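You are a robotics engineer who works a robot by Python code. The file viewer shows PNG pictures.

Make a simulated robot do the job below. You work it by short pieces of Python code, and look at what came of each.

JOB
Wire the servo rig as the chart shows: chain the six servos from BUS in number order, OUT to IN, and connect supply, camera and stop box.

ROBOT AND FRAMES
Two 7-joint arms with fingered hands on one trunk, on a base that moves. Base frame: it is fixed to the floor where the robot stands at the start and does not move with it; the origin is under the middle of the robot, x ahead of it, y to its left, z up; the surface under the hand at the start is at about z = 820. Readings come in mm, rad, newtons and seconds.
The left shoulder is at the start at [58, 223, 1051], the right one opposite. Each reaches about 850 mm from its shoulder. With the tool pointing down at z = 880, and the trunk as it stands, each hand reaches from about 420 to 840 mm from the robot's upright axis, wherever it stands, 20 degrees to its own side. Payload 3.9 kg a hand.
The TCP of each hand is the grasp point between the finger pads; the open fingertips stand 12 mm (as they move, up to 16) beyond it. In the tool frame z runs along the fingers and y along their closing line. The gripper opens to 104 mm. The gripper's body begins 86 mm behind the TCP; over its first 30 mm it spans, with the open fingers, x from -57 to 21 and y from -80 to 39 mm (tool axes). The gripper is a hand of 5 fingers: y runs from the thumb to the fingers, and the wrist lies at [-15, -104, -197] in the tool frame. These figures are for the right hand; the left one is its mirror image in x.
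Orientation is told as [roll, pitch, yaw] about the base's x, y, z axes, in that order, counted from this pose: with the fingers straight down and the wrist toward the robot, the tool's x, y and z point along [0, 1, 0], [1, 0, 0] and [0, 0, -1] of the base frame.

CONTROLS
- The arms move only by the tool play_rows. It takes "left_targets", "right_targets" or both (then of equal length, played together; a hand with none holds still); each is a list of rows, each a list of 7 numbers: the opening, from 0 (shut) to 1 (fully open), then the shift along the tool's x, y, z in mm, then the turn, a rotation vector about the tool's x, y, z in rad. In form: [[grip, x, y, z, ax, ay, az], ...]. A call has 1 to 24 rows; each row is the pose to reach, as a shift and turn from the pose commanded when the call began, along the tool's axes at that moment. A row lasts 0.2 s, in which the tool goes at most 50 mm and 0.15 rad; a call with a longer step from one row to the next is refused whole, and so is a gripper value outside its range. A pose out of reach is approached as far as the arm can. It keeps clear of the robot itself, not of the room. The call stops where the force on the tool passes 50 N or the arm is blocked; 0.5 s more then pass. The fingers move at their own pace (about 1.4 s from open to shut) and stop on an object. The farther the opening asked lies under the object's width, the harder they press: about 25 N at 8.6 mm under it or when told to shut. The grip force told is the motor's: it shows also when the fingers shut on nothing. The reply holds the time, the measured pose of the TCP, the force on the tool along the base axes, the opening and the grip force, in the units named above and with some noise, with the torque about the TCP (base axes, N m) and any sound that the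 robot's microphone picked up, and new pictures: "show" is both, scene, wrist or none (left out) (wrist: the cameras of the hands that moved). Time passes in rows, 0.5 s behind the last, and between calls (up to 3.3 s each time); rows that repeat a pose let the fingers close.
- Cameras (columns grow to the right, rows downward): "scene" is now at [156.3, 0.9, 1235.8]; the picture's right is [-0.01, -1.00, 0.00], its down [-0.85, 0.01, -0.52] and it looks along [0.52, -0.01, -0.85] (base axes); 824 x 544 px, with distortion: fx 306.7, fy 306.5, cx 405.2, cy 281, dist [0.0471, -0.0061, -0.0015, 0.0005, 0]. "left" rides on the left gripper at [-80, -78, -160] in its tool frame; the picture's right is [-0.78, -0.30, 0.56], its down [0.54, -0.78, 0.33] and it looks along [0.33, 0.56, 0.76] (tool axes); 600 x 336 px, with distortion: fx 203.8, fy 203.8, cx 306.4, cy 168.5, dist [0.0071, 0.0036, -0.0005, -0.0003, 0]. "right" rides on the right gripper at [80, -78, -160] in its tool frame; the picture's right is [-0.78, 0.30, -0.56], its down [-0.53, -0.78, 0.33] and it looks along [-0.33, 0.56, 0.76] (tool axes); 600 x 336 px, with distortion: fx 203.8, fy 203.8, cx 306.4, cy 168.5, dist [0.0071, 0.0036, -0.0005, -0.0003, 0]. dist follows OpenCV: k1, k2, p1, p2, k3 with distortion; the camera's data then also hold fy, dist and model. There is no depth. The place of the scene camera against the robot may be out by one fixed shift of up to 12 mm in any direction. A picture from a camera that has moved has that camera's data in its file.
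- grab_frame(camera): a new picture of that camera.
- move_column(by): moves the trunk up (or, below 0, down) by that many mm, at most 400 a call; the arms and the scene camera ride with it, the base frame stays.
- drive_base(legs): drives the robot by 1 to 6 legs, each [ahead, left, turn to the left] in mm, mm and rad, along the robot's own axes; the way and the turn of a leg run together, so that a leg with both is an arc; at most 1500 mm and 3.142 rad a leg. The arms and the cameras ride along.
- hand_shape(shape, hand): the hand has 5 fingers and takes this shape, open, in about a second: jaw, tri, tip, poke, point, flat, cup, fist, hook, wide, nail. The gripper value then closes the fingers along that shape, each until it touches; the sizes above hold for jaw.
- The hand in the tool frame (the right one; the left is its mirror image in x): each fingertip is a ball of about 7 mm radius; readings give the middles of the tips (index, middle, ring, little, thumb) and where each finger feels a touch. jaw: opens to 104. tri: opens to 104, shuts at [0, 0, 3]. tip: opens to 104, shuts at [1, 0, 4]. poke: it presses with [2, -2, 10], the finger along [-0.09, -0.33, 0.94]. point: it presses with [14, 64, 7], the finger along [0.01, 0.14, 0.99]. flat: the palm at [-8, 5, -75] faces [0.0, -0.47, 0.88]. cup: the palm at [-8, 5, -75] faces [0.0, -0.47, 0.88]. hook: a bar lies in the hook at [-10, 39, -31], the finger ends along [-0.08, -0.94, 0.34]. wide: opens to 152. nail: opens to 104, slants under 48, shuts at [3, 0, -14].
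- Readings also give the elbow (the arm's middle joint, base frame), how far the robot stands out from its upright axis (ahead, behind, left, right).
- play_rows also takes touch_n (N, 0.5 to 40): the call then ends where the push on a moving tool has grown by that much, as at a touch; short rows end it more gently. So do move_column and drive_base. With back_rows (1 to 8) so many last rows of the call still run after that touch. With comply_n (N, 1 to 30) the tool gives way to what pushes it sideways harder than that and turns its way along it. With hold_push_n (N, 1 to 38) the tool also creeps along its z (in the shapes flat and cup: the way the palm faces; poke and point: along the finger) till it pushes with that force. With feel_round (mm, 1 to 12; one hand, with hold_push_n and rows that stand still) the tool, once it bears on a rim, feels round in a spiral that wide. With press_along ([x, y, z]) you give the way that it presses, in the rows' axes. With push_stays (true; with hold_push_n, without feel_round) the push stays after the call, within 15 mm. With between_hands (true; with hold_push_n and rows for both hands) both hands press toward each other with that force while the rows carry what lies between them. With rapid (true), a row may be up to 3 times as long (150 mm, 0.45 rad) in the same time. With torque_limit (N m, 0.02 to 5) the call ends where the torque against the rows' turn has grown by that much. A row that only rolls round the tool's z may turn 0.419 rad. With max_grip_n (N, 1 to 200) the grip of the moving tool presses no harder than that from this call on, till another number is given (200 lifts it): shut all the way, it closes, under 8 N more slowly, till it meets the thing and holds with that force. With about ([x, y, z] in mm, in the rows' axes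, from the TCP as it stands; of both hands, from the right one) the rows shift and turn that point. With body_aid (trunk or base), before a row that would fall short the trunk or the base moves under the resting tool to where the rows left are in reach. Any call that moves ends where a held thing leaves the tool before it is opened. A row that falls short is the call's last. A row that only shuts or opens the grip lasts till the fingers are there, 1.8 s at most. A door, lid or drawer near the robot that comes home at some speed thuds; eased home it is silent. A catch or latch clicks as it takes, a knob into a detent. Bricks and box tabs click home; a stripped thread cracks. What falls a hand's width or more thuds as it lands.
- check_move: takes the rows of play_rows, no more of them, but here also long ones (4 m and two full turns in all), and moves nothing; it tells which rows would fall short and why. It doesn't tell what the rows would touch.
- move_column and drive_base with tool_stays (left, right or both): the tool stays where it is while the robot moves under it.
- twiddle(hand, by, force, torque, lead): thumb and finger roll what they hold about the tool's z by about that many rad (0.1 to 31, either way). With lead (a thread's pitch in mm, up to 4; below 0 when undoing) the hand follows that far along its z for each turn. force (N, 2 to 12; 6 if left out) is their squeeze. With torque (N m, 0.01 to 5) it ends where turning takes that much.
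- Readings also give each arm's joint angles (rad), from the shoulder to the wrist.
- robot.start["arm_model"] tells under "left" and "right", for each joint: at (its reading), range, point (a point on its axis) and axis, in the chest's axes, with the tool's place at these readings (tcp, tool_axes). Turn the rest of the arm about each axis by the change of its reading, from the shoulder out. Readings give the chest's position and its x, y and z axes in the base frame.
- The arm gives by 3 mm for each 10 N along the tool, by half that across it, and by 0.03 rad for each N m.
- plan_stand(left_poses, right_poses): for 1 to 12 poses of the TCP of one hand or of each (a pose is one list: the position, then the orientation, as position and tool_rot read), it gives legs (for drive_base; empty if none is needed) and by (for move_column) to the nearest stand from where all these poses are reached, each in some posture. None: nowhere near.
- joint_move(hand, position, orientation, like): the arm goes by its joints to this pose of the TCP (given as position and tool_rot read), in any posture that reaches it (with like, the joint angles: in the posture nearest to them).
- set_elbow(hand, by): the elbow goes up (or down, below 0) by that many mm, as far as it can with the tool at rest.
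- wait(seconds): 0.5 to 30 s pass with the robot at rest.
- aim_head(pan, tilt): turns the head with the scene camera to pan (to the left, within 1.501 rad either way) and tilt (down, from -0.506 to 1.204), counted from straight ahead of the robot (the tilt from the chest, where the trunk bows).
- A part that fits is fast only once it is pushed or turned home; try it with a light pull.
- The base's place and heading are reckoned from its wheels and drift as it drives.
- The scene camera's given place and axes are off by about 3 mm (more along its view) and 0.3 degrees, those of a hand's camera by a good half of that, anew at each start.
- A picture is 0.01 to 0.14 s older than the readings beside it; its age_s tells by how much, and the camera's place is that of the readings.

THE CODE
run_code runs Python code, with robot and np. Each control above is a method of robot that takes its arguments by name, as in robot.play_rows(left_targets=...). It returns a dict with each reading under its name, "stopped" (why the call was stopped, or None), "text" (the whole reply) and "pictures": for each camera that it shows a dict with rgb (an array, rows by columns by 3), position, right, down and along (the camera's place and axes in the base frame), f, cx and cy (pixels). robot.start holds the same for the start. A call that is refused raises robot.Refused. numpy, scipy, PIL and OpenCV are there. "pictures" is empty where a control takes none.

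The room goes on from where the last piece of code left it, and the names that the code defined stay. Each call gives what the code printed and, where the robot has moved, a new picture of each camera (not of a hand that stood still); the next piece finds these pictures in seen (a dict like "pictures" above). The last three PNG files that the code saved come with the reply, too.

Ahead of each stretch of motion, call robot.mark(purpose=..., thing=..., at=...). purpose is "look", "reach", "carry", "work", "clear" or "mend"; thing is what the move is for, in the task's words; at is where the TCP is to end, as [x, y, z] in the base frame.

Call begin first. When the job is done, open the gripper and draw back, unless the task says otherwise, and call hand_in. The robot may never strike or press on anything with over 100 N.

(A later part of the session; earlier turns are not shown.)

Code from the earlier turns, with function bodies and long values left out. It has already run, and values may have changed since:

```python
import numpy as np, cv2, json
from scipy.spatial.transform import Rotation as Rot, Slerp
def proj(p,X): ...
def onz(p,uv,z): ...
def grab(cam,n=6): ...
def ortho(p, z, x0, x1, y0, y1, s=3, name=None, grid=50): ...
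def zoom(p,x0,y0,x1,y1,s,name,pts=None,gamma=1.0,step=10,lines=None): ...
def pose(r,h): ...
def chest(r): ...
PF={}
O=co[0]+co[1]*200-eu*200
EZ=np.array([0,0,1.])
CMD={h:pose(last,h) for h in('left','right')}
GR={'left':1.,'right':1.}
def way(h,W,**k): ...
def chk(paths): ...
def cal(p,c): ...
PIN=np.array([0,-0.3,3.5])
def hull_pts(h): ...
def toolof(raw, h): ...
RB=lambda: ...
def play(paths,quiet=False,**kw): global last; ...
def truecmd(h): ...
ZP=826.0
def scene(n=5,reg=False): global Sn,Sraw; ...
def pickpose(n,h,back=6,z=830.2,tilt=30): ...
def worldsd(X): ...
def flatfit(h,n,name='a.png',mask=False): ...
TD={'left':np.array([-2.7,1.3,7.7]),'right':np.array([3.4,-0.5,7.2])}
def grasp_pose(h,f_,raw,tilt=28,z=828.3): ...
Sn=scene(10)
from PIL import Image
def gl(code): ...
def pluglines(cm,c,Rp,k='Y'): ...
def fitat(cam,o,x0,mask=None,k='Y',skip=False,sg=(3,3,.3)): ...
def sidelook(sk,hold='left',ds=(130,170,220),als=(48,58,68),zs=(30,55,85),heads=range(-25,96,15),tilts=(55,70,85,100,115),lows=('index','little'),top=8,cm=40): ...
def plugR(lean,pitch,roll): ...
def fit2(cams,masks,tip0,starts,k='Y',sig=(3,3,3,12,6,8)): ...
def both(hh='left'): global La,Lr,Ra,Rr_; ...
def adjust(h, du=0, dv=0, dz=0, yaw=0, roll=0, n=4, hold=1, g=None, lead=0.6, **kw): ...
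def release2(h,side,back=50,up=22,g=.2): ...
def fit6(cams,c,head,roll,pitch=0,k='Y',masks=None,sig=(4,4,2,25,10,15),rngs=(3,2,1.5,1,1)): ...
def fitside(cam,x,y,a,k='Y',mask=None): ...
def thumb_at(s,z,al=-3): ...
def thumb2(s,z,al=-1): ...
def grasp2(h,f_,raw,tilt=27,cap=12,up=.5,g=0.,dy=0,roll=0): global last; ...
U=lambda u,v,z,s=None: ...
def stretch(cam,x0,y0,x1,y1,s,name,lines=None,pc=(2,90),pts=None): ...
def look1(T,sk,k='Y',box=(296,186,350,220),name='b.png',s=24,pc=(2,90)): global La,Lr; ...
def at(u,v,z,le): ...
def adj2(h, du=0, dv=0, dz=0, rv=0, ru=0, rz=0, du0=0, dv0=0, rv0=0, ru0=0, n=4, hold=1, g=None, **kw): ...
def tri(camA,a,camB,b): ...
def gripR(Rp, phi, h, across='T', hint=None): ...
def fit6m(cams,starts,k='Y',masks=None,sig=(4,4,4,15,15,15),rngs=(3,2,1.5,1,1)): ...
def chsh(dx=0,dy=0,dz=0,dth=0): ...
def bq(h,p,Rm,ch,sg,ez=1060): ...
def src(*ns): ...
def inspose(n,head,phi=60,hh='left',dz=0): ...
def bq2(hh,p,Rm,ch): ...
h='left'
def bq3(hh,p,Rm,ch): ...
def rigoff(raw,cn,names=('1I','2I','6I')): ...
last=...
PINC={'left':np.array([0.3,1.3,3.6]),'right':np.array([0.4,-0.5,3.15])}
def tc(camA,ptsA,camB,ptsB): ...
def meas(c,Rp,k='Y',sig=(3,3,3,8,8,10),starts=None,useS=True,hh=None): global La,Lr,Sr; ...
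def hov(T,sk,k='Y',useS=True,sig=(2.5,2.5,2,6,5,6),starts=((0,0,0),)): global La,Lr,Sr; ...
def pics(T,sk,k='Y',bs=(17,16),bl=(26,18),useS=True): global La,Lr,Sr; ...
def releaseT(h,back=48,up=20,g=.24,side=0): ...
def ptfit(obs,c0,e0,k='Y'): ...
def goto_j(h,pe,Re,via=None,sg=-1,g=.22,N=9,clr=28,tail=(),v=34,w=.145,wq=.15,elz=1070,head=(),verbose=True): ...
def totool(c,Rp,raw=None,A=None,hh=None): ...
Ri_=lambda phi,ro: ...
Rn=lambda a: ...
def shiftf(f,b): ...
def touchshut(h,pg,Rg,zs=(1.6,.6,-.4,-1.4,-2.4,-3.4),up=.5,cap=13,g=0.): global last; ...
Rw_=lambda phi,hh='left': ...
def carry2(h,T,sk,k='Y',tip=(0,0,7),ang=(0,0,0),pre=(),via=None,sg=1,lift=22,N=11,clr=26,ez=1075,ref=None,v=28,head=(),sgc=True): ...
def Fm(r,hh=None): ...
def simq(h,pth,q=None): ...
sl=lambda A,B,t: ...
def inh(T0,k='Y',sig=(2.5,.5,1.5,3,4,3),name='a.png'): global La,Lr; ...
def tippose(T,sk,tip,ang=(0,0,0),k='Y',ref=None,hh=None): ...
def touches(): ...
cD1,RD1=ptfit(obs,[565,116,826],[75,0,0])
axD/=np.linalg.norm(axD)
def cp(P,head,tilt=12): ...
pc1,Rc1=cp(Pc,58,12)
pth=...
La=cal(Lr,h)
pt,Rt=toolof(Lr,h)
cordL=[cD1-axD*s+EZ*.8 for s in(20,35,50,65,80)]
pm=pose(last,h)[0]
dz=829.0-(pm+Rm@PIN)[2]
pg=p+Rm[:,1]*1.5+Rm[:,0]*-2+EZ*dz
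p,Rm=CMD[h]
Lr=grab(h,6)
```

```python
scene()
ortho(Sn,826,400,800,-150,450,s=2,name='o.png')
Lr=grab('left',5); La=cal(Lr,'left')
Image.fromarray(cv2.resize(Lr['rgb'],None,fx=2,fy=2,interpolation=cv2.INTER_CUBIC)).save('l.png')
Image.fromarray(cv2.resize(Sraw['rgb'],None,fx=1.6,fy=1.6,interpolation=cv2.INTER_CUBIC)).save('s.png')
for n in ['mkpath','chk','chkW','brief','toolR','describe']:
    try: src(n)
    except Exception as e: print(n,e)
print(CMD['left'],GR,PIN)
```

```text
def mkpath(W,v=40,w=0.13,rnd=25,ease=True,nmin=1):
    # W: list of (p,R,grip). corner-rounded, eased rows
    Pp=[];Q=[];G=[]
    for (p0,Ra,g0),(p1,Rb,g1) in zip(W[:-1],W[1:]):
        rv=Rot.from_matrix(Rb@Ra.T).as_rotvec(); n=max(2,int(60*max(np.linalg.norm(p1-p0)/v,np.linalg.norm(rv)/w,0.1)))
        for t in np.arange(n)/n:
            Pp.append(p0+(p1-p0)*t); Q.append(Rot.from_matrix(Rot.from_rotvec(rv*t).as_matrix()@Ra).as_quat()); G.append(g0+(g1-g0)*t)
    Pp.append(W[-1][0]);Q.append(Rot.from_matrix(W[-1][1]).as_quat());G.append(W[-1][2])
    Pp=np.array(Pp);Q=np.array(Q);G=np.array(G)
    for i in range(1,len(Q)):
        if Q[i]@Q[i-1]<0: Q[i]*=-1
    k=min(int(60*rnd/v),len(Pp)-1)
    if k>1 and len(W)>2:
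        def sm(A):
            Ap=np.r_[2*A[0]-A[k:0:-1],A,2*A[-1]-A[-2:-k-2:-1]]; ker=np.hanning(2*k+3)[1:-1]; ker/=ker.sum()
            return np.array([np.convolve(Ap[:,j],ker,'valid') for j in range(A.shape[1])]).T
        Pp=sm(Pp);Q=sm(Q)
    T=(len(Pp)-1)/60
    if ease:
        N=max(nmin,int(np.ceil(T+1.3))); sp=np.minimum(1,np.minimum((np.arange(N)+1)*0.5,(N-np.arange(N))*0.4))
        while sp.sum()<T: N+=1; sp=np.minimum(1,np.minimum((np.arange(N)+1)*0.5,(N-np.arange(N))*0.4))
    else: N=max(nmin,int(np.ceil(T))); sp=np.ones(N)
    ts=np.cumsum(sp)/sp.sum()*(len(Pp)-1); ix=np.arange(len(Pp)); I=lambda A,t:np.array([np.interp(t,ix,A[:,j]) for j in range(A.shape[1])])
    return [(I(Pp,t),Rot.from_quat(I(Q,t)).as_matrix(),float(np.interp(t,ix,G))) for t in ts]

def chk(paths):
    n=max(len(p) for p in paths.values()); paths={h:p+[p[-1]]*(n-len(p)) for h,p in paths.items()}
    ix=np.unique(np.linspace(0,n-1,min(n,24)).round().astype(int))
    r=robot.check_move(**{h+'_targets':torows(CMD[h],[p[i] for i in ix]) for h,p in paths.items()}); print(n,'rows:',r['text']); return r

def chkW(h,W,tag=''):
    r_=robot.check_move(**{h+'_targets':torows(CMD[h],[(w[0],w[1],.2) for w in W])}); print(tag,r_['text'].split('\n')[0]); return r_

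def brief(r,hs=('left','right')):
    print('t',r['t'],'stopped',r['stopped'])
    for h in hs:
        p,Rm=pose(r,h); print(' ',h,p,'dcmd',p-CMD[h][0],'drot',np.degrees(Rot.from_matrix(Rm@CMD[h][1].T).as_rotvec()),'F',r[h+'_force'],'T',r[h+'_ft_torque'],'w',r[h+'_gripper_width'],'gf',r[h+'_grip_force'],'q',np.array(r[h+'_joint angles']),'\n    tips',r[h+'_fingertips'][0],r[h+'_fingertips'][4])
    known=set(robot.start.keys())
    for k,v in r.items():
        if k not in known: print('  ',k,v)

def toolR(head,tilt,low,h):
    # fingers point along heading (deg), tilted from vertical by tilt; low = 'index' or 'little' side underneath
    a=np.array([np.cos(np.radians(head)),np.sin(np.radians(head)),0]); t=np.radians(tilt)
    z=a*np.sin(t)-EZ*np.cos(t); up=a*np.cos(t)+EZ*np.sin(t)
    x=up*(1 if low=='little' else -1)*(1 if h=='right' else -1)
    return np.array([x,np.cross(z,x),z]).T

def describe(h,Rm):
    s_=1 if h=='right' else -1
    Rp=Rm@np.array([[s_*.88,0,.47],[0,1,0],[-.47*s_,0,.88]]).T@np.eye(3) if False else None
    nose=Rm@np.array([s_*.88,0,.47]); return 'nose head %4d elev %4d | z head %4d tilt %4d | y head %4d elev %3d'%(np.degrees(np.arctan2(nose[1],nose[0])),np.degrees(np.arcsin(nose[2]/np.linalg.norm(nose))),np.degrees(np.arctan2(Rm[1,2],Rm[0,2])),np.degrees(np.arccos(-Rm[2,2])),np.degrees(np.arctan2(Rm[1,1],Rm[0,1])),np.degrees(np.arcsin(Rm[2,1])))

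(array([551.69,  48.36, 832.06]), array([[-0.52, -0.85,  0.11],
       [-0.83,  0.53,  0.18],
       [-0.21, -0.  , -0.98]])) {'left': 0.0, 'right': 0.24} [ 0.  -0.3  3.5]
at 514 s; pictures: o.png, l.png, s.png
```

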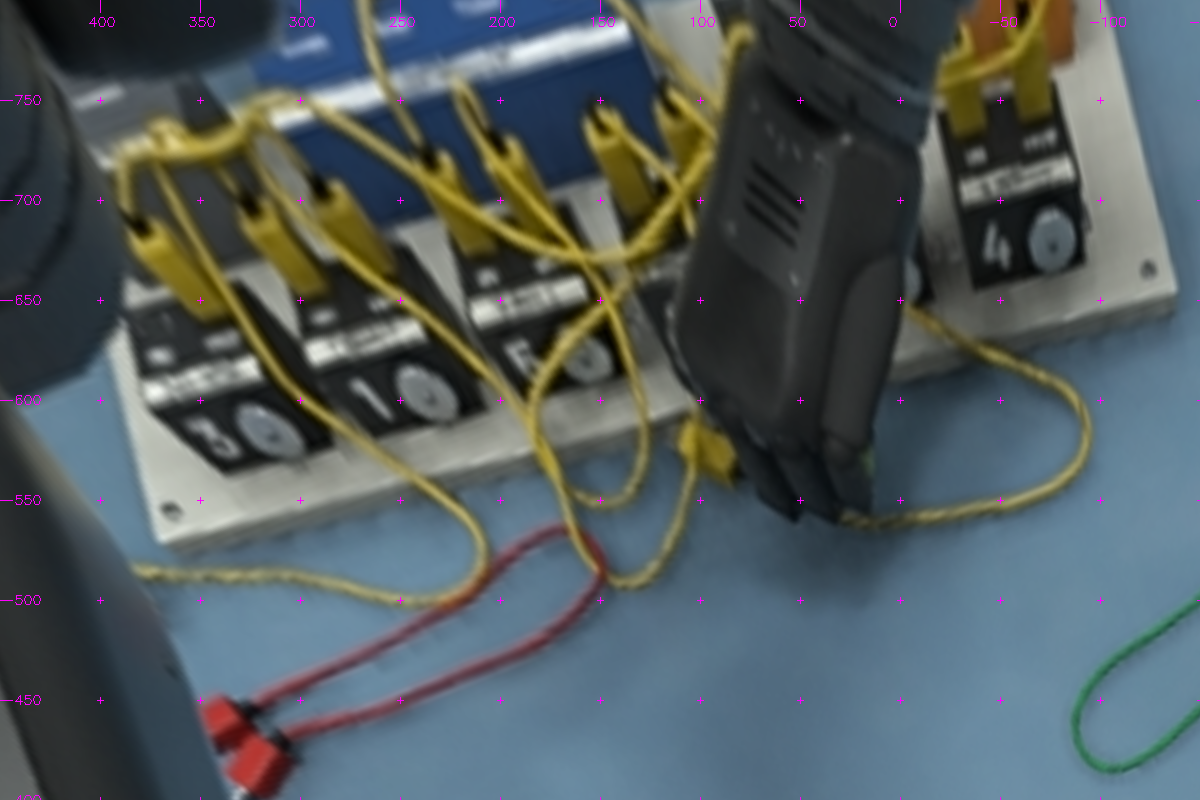

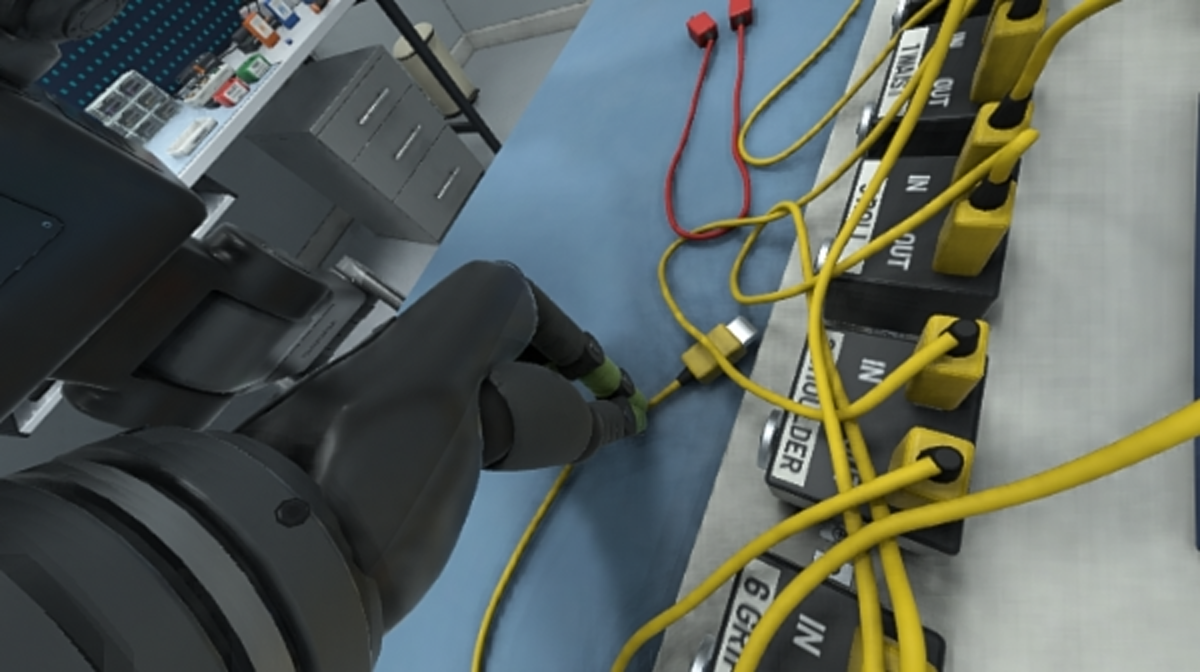

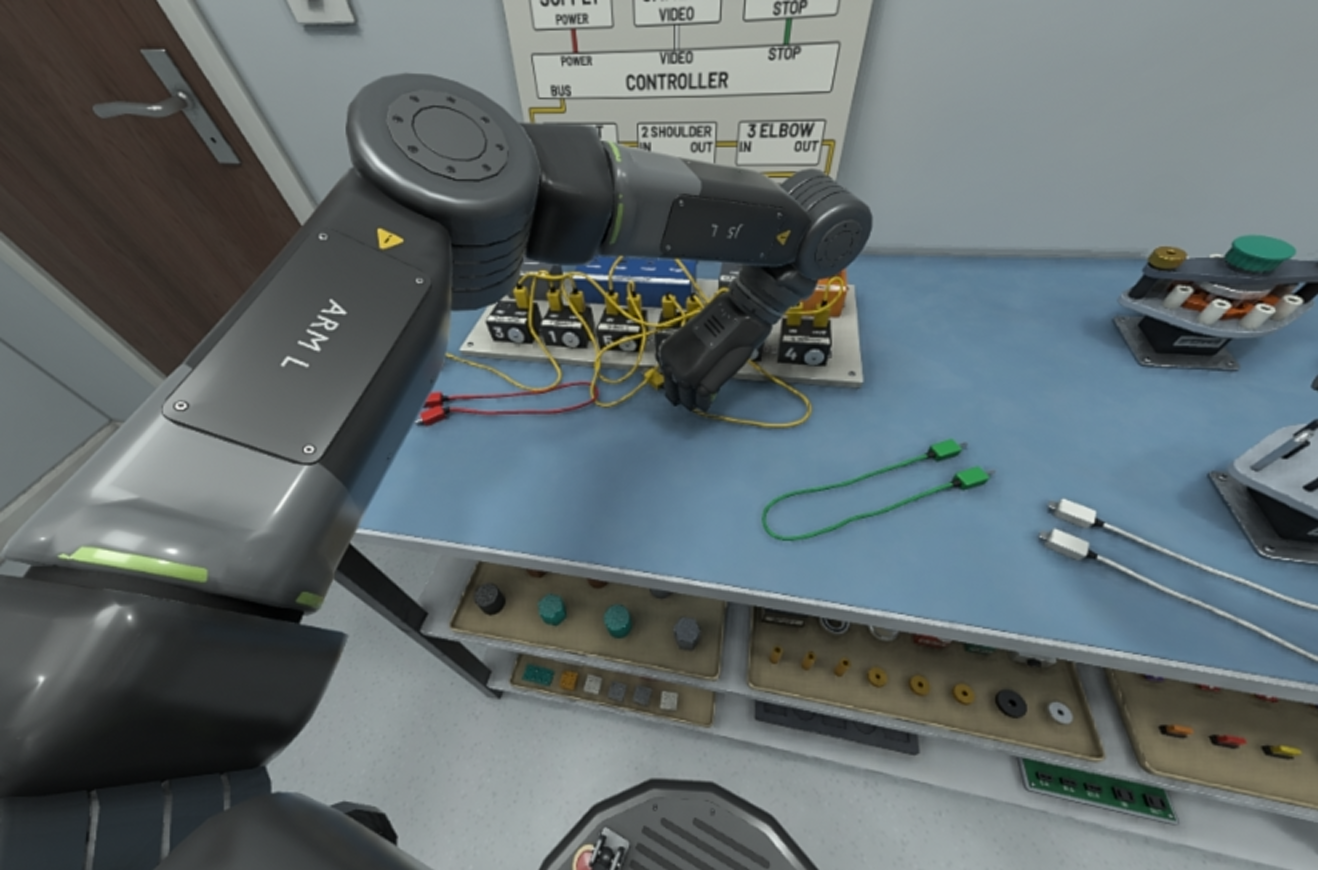

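```python
h='left'
zc=(CMD[h][0]+CMD[h][1]@PIN)[2]; print(zc)
Wd=[cp((545,15,zc),52),cp((512,-2,zc),25)]
robot.mark(purpose='work',thing='yellow lead from servo 2 OUT (draw its free plug clear)',at=[float(x) for x in Wd[-1][0]])
pth=way(h,[(w[0],w[1],0.0) for w in Wd],v=12,rnd=12)
r=play({h:pth},max_grip_n=9)
Lr=grab('left',3); La=cal(Lr,'left'); scene(3)
ortho(Sn,826,400,800,-150,450,s=2,name='o.png')
Image.fromarray(cv2.resize(Lr['rgb'],None,fx=2,fy=2,interpolation=cv2.INTER_CUBIC)).save('l.png')
```

```text
828.6357623664383
t 515.8 stopped None
  left [511.3  -2.4 833.4] dcmd [ 0.09 -0.36  1.34] drot [0.02 0.1  0.22] F [1.0, 0.2, 3.2] T [0.0, -0.01, -0.01] w 0.1 gf 8.2 q [ 2.04  0.26 -2.09  1.58 -1.4   1.8   0.13] 
    tips [-2.7, 3.2, 3.4] [0.7, -3.2, 3.6]
   left joints allow a turn about the tool's z of [2.793, -2.967]
at 516 s; pictures: scene, left, o.png, l.png
```

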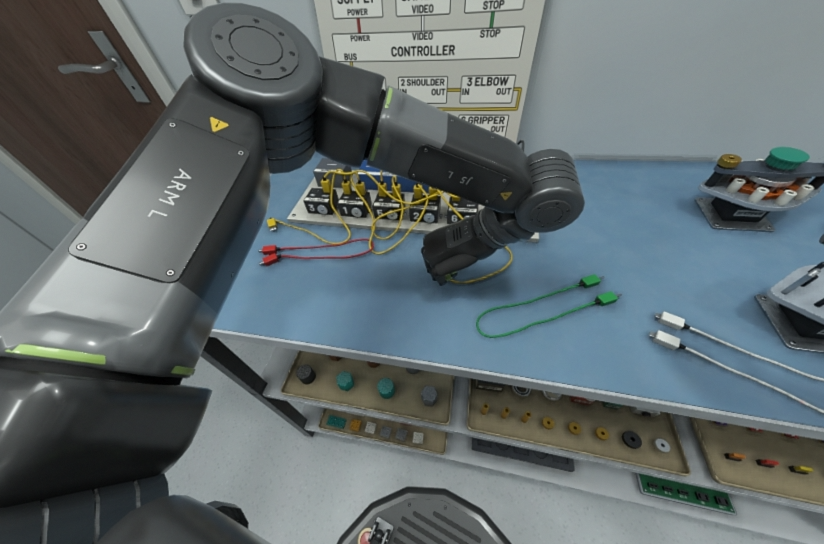

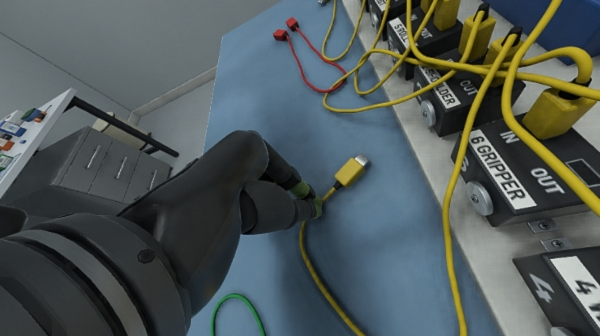

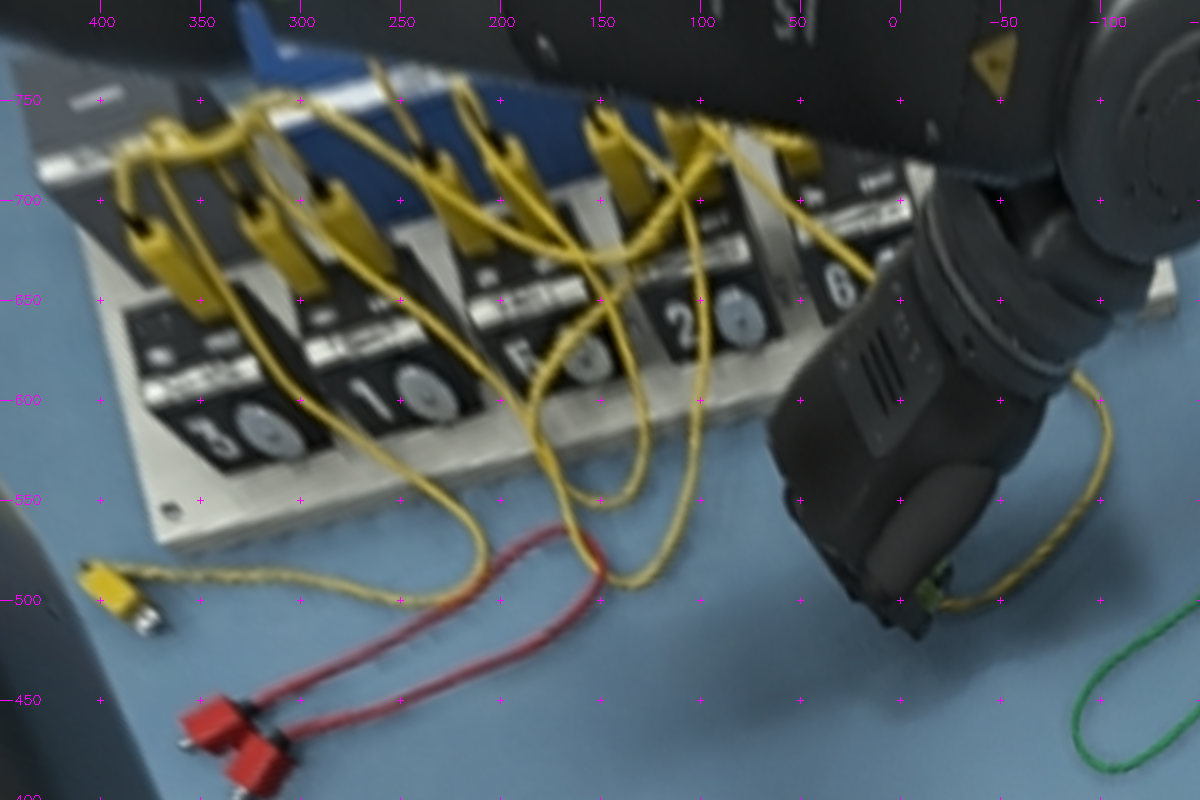

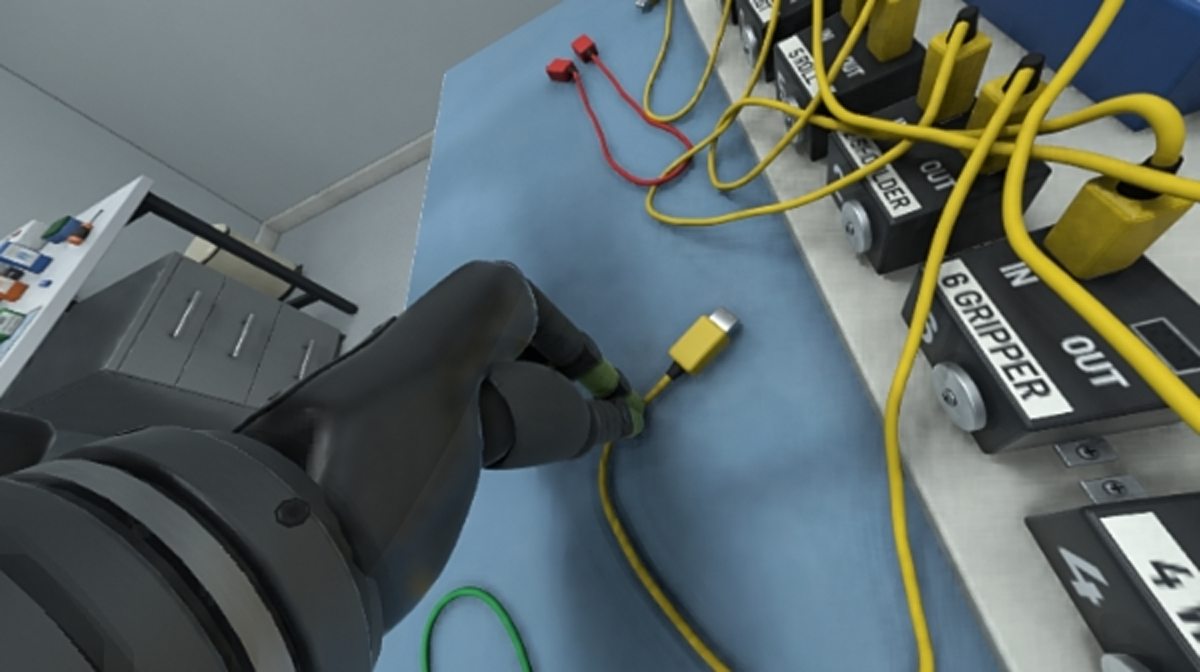

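```python
print(PF.keys())
a_=onz(La,[[700/2,345/2]],ZP+3)[0] if True else None
b_=onz(La,[[725/2,320/2]],ZP)[0]; print(a_,b_)
hd=np.degrees(np.arctan2(*(b_-a_)[[1,0]])); PF['D1']=np.r_[a_[:2],ZP,hd]
f_,T_,raw=flatfit('left','D1'); PF['D1']=f_
ch=chest(last)
for tilt in (20,27):
    pg,Rg=pickpose('D1','left',back=4.5,z=829,tilt=tilt); print(tilt,pg,bq('left',pg,Rg,ch,1),'|',bq('left',pg,Rg,ch,-1)); Hh,rr=hull_pts('left'); print((worldsd(pg+Hh@Rg.T)-rr).round())
print(TD,PINC)
```

```text
dict_keys(['A1', 'A2', 'B1', 'B2', 'C1', 'C2', 'D1', 'D2', 'E1', 'E2', 'R1', 'R2', 'G1', 'G2', 'F1', 'F2', 'W1', 'W2', 'Fx'])
[547.62  30.43 829.  ] [559.06  44.46 826.  ]
D1 hand cam [546.04  31.58 826.    46.84] 8.6 was [547.62  30.43 826.    50.8 ] tag-reading [ 1.32 -2.12 -0.37]
T [-43.19  18.35  16.35] yaw 21.1
20 [541.92  27.63 832.29] [ 2.08  0.15 -2.31  1.33 -1.19  1.75  0.29] m0.26 ez1153 cd101 | [ 2.01  0.2  -2.18  1.33  1.84 -1.84 -2.82] m0.17 ez1133 cd99
[ 96. 114.  84.   9.   4.  11.  46.  40.  75.  38.  78. 115.]
27 [541.65  27.34 832.12] [ 2.07  0.12 -2.31  1.37 -1.26  1.76  0.42] m0.25 ez1151 cd97 | [ 2.07  0.12 -2.31  1.37  1.88 -1.76 -2.73] m0.25 ez1151 cd97
[106. 115.  75.   1.  -1.   7.  37.  38.  72.  35.  66. 125.]
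{'left': array([-2.7,  1.3,  7.7]), 'right': array([ 3.4, -0.5,  7.2])} {'left': array([0.3, 1.3, 3.6]), 'right': array([ 0.4 , -0.5 ,  3.15])}
at 516 s; pictures: a.png
```

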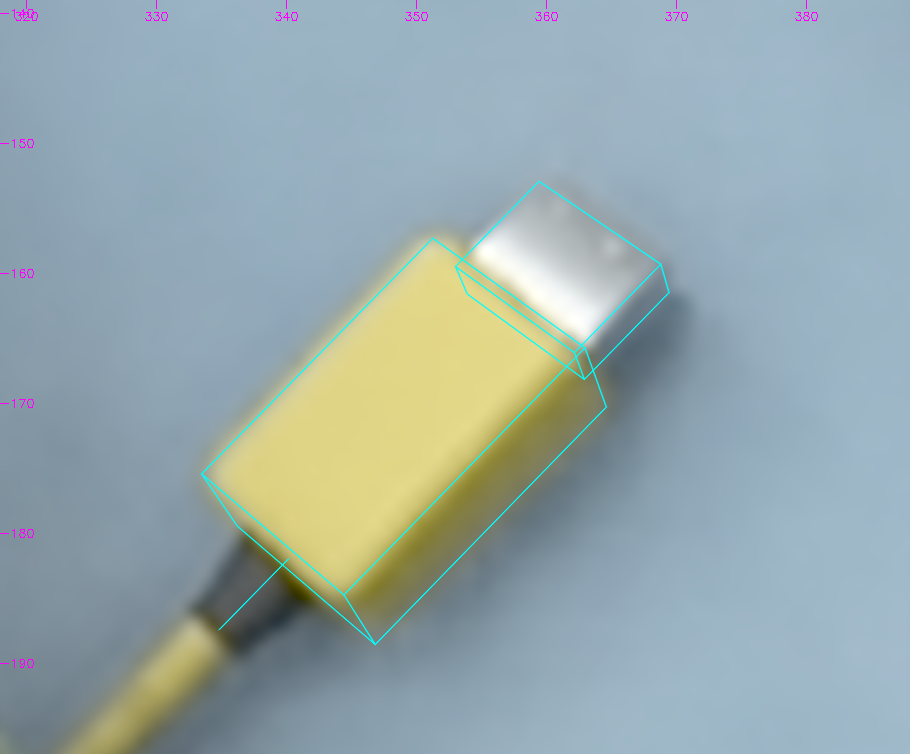

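```python
pg,Rg=grasp_pose(h,f_,raw,27,828); print(pg, pg+Rg@PIN)
robot.mark(purpose='reach',thing='yellow lead plug for servo 3 IN',at=[float(x) for x in pg])
p0,R0_=CMD[h]
Rm_=sl(R0_,Rg,.25) if False else Rot.from_rotvec(.25*Rot.from_matrix(Rg@R0_.T).as_rotvec()).as_matrix()@R0_
pth=way(h,[(p0+EZ*12+(pg-p0)*[.08,.08,0],Rm_,.1),(p0*.5+pg*.5+EZ*19,None,.24),(pg+EZ*13,Rg,.24)],v=14,w=.12,rnd=8)
simq(h,pth)
r=play({h:pth+[pth[-1]]})
f_,T_,raw=flatfit('left','D1',mask=True); PF['D1']=f_
Image.fromarray(cv2.resize(raw['rgb'],None,fx=2,fy=2,interpolation=cv2.INTER_CUBIC)).save('l.png')
```

```text
[541.55  28.87 830.18] [542.86  29.82 827.06]
camdist min 95.0 err 0.001 q end [ 2.02  0.19 -2.17  1.39 -1.36  1.86  0.43] clear [116. 126.  86.  12.  10.  18.  47.  46.  83.  45.  77. 133.]
t 517.9 stopped None
  left [542.   30.  843.2] dcmd [0.45 1.13 0.02] drot [-0.22  0.25  0.07] F [-0.3, -0.2, -0.8] T [-0.02, 0.01, 0.0] w 22.7 gf 0.1 q [ 2.03  0.19 -2.17  1.39 -1.35  1.86  0.43] 
    tips [-0.3, 18.6, 4.5] [0.1, -20.1, 3.4]
   left joints allow a turn about the tool's z of [3.316, -2.618]
D1 hand cam [544.23  27.23 826.    55.49] 6.8 was [546.04  31.58 826.    46.84] tag-reading [ 1.07 -3.94 -0.6 ]
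T [ 5.97  0.01 15.58] yaw 9.0
at 518 s; pictures: scene, left, a.png, l.png
```

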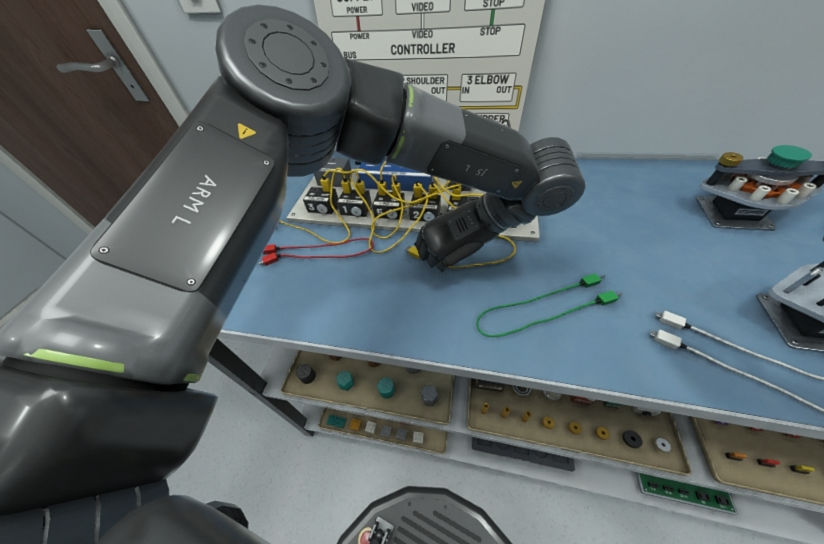

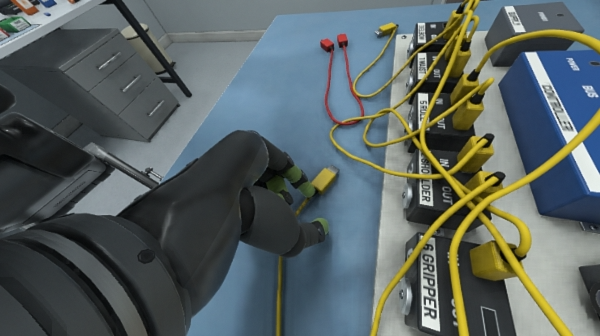

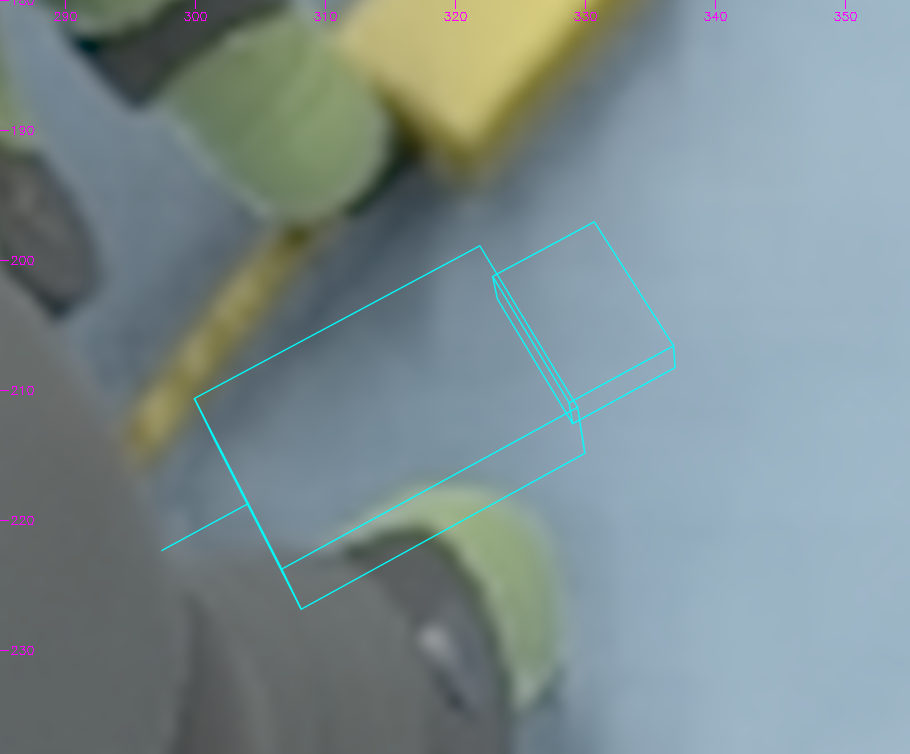

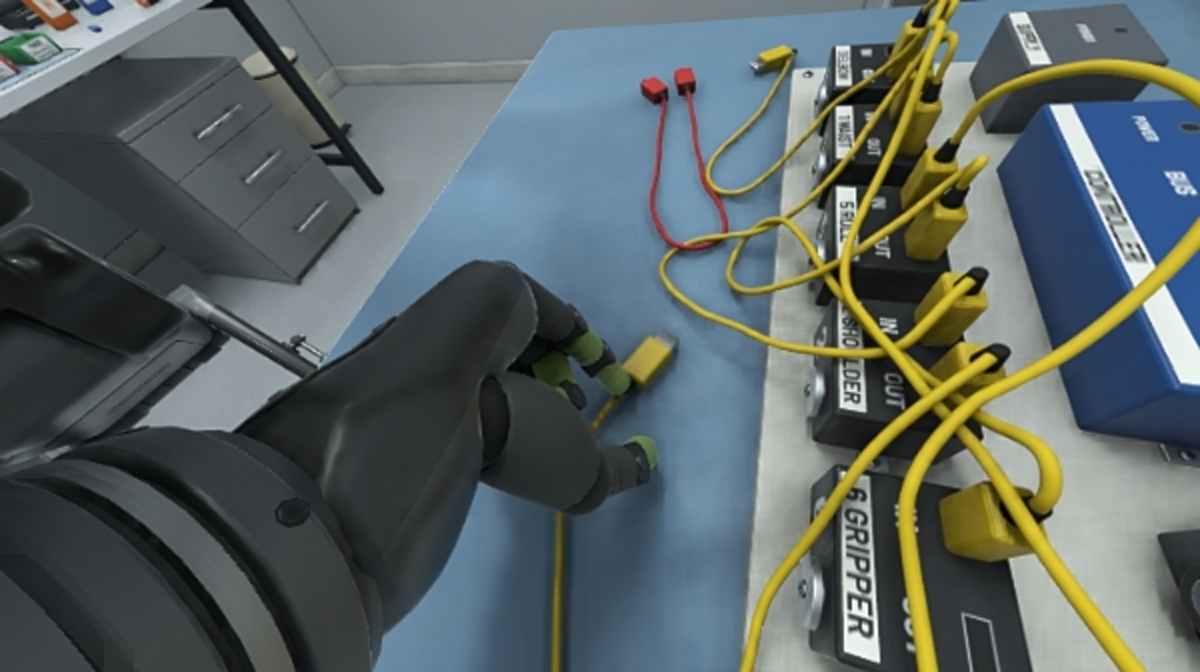

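```python
La=cal(raw,h)
a_=onz(La,[[324,179]],ZP+4)[0]; b_=onz(La,[[334,170]],ZP)[0]; print(a_,b_)
hd=np.degrees(np.arctan2(*(b_-a_)[[1,0]])); PF['D1']=np.r_[a_[:2],ZP,hd]
f_,T_,raw=flatfit('left','D1'); PF['D1']=f_
ch=chest(last)
pg,Rg=pickpose('D1','left',back=4.5,z=829,tilt=27); print(pg,bq('left',pg,Rg,ch,1)); Hh,rr=hull_pts('left'); print((worldsd(pg+Hh@Rg.T)-rr).round())
scene(5); ortho(Sn,826,450,700,-150,250,s=3,name='o.png')
```

```text
[536.48  64.   830.  ] [540.33  80.87 826.  ]
D1 hand cam [535.45  63.78 826.    77.56] 8.3 was [536.48  64.   826.    77.16] tag-reading [ 1.07 -3.94 -0.6 ]
T [-12.34  31.54  24.69] yaw 29.6
[533.85  57.9  832.12] [ 2.02  0.14 -2.37  1.1  -0.97  1.86  0.62] m0.15 ez1131 cd85
[93. 66. 58.  1. -1.  7. 37. 38. 72. 35. 66. 99.]
at 518 s; pictures: a.png, o.png
```

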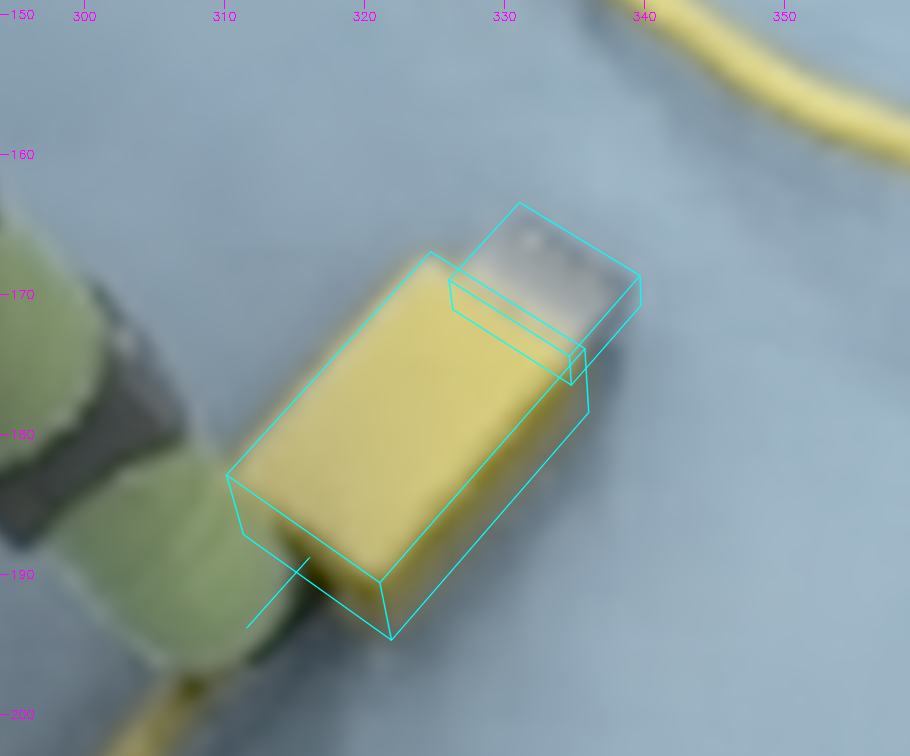

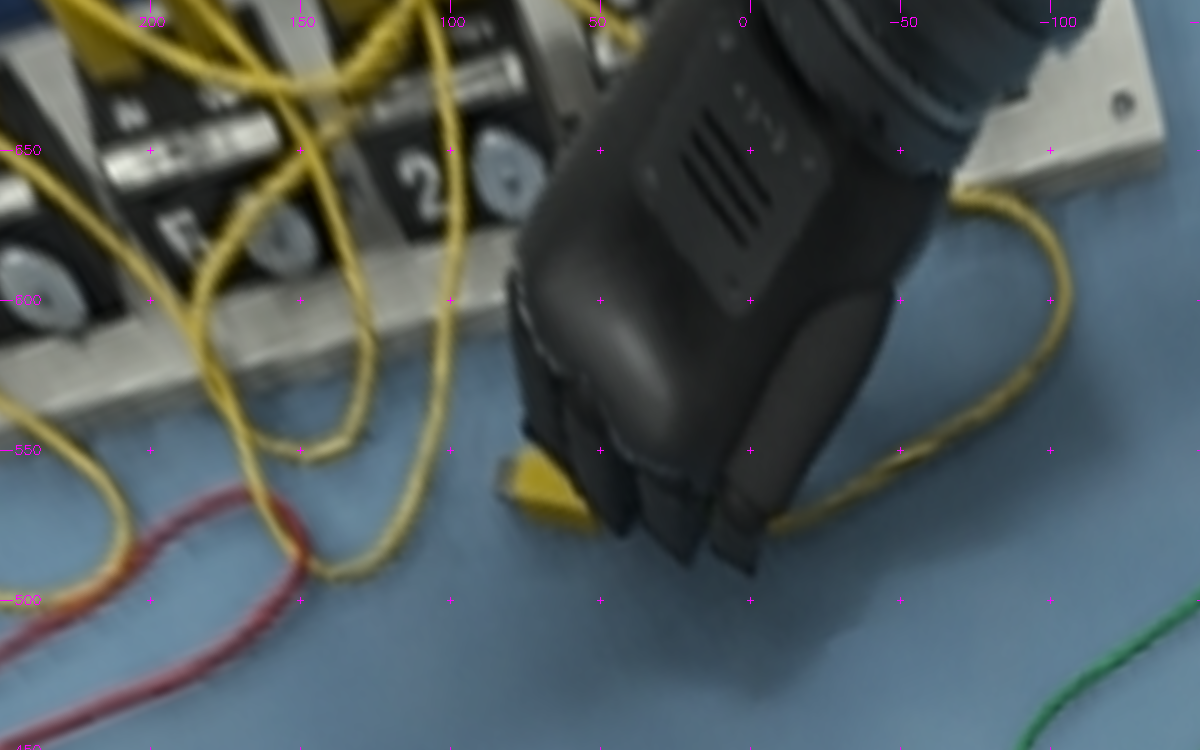

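```python
pg,Rg=grasp_pose(h,f_,raw,27,828); print(pg,pg+Rg@PIN)
pth=way(h,[(CMD[h][0]*.5+pg*.5+EZ*11,None,.24),(pg+EZ*13,Rg,.24)],v=14,w=.12,rnd=8)
pth=way(h,[(pg+EZ*14,Rg,.24)],v=14,w=.12,rnd=8)
o_=simq(h,pth)
chk({h:pth+[(pg-EZ*4,Rg,.24)]})
Hh,rr=hull_pts(h)
print(((pg+Hh@Rg.T-O)@RB().T).round(),rr)
```

```text
[533.92  60.55 831.1 ] [534.56  62.06 828.  ]
camdist min 80.0 err 0.001 q end [ 1.96  0.22 -2.18  1.11 -1.12  1.98  0.68] clear [105.  76.  67.  12.  10.  18.  48.  49.  83.  46.  77. 109.]
7 rows: every row is in reach
left fingertips at the last pose, as now bent (base frame): [[516.0, 67.0, 823.0], [531.0, 32.0, 864.0], [531.0, 13.0, 864.0], [529.0, 0.0, 865.0], [554.0, 58.0, 824.0]]
[[ 282.  -53.  144.]
 [ 385.  -75.  133.]
 [ 343. -101.   83.]
 [ 288. -171.  -33.]
 [ 274. -164.  -36.]
 [ 262. -158.  -28.]
 [ 306. -180.    6.]
 [ 242. -159.   14.]
 [ 266. -154.   49.]
 [ 288.  -98.   18.]
 [ 331. -164.   39.]
 [ 307.  -74.  118.]] [27 55 45  2  2  2  6 12 14 20 10 10]
at 518 s; pictures: scene
```

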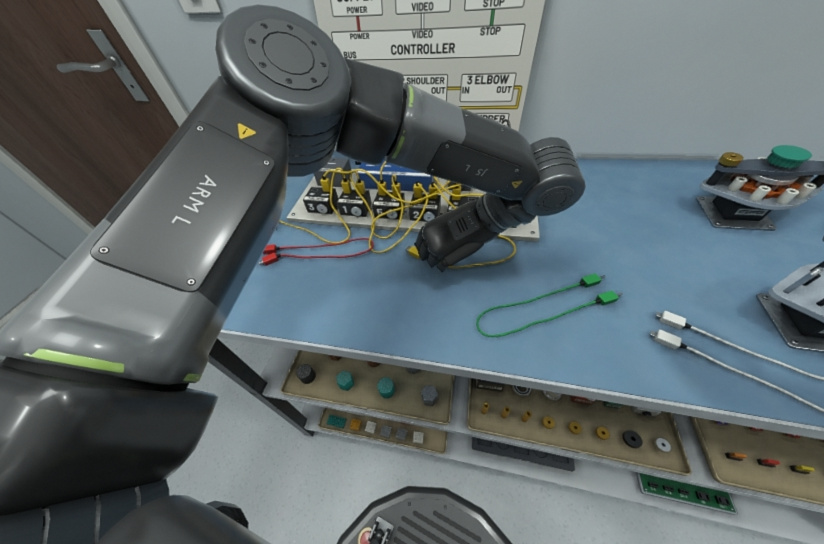

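```python
robot.mark(purpose='reach',thing='yellow lead plug for servo 3 IN',at=[float(x) for x in pg])
r=play({h:pth+[pth[-1]]})
f_,T_,raw=flatfit('left','D1',mask=True); PF['D1']=f_
Image.fromarray(cv2.resize(raw['rgb'],None,fx=2,fy=2,interpolation=cv2.INTER_CUBIC)).save('l.png')
```

```text
t 519.9 stopped None
  left [534.9  60.3 843.7] dcmd [ 0.98 -0.25 -1.4 ] drot [-0.1   0.39  0.27] F [1.0, 0.1, -0.7] T [-0.01, 0.0, 0.02] w 22.7 gf 0.2 q [ 1.95  0.22 -2.16  1.1  -1.13  1.99  0.68] 
    tips [-0.3, 18.6, 4.5] [0.1, -20.1, 3.4]
   left joints allow a turn about the tool's z of [3.84, -2.269]
D1 hand cam [535.04  65.16 826.    78.56] 10.0 was [535.45  63.78 826.    77.56] tag-reading [ 0.35 -0.23  0.5 ]
T [ 3.98  1.14 18.44] yaw 0.9
at 520 s; pictures: scene, left, a.png, l.png
```

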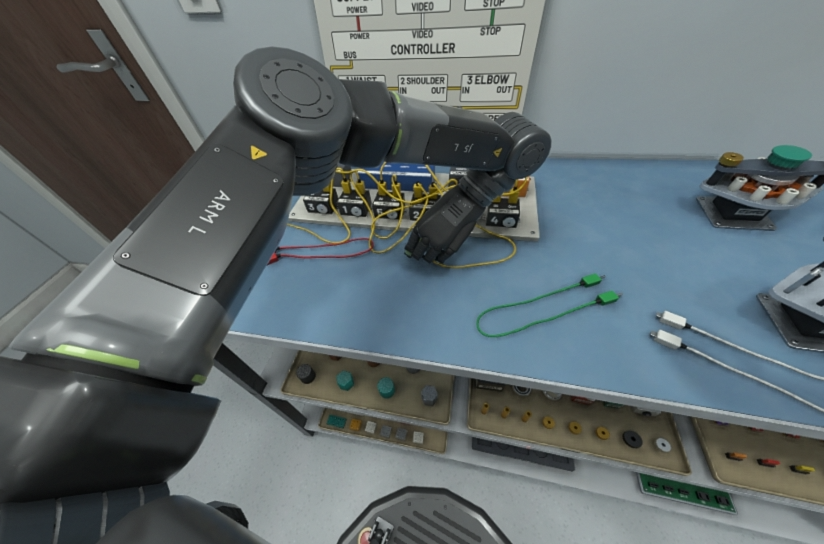

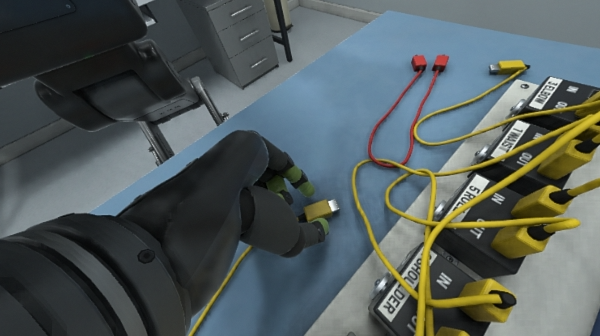

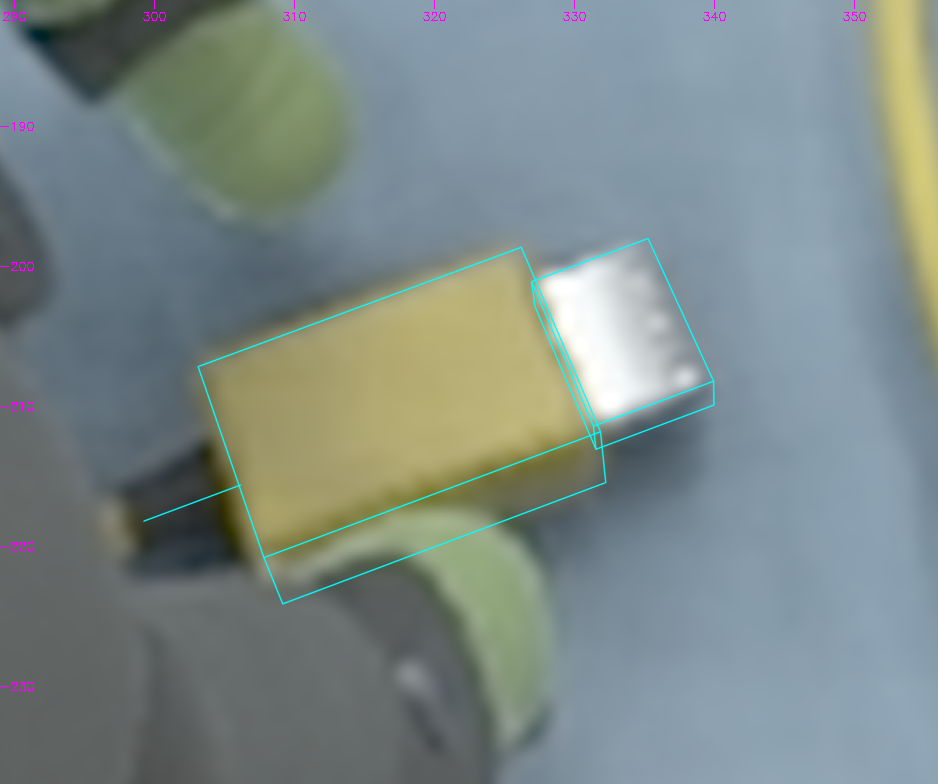

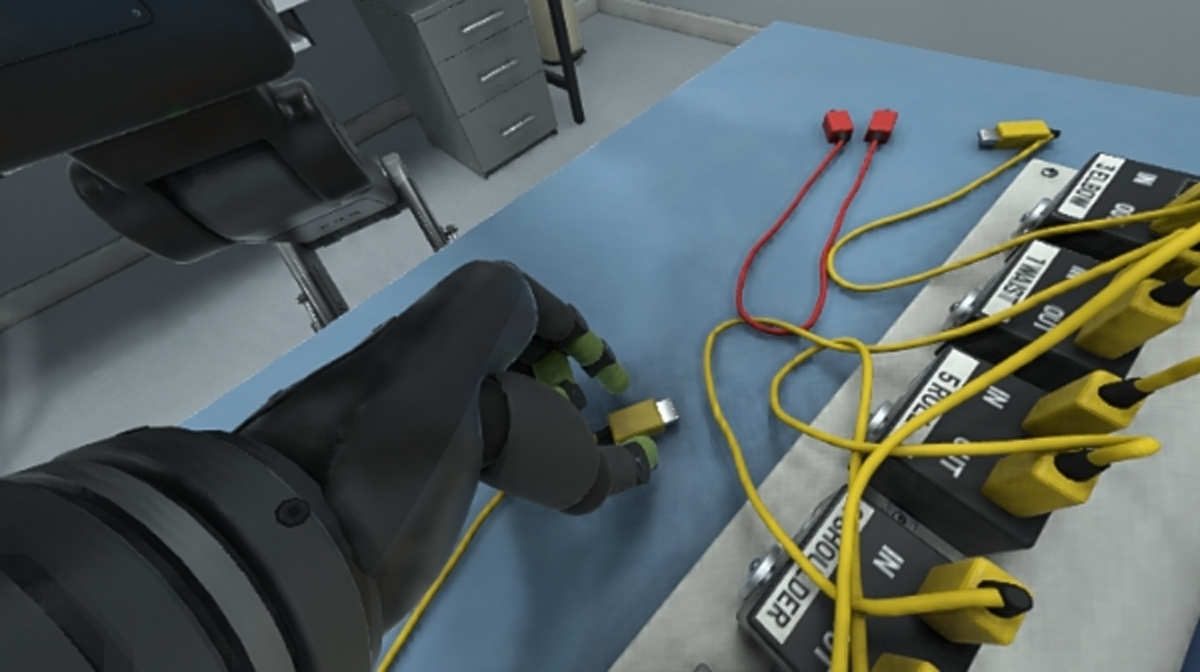

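```python
grasp2(h,f_,raw,tilt=27,cap=12)
print(last['left_touch'])
Tg=(np.array([-3.2,1.3,7.7]),Rw_(63))
T=inh(Tg)
```

```text
t 523.8 stopped None
  left [535.5  60.9 833.8] dcmd [1.77 0.83 0.06] drot [-0.15  0.23  0.03] F [0.6, -0.4, 0.2] T [0.02, -0.01, -0.01] w 11.0 gf 5.2 q [ 1.93  0.22 -2.16  1.09 -1.13  1.97  0.69] 
    tips [-0.6, 11.8, 4.1] [-0.8, -13.6, 3.1]
   left_touch [[-1.2, 8.6, 5.0], None, None, None, [-0.6, -7.7, 2.3]]
   left joints allow a turn about the tool's z of [3.84, -2.094]
   a touch in row 4; it went on from row 7 
pinch z by reading 830.6807359519951
[[-1.2, 8.6, 5.0], None, None, None, [-0.6, -7.7, 2.3]]
in hand: shift [-0.76 -0.56 -0.66] turn(roll,pitch,yaw) [-4.59  3.1  -0.51] score 52.7 63
[-2.1   0.68  8.18] [-0.87 -0.01  0.5 ] [0.03 1.   0.07] phi 59.9
centre z 826.5 rel pinch (axis,W,T) [-4.38  0.35  2.79]
at 524 s; pictures: scene, left, a.png
```

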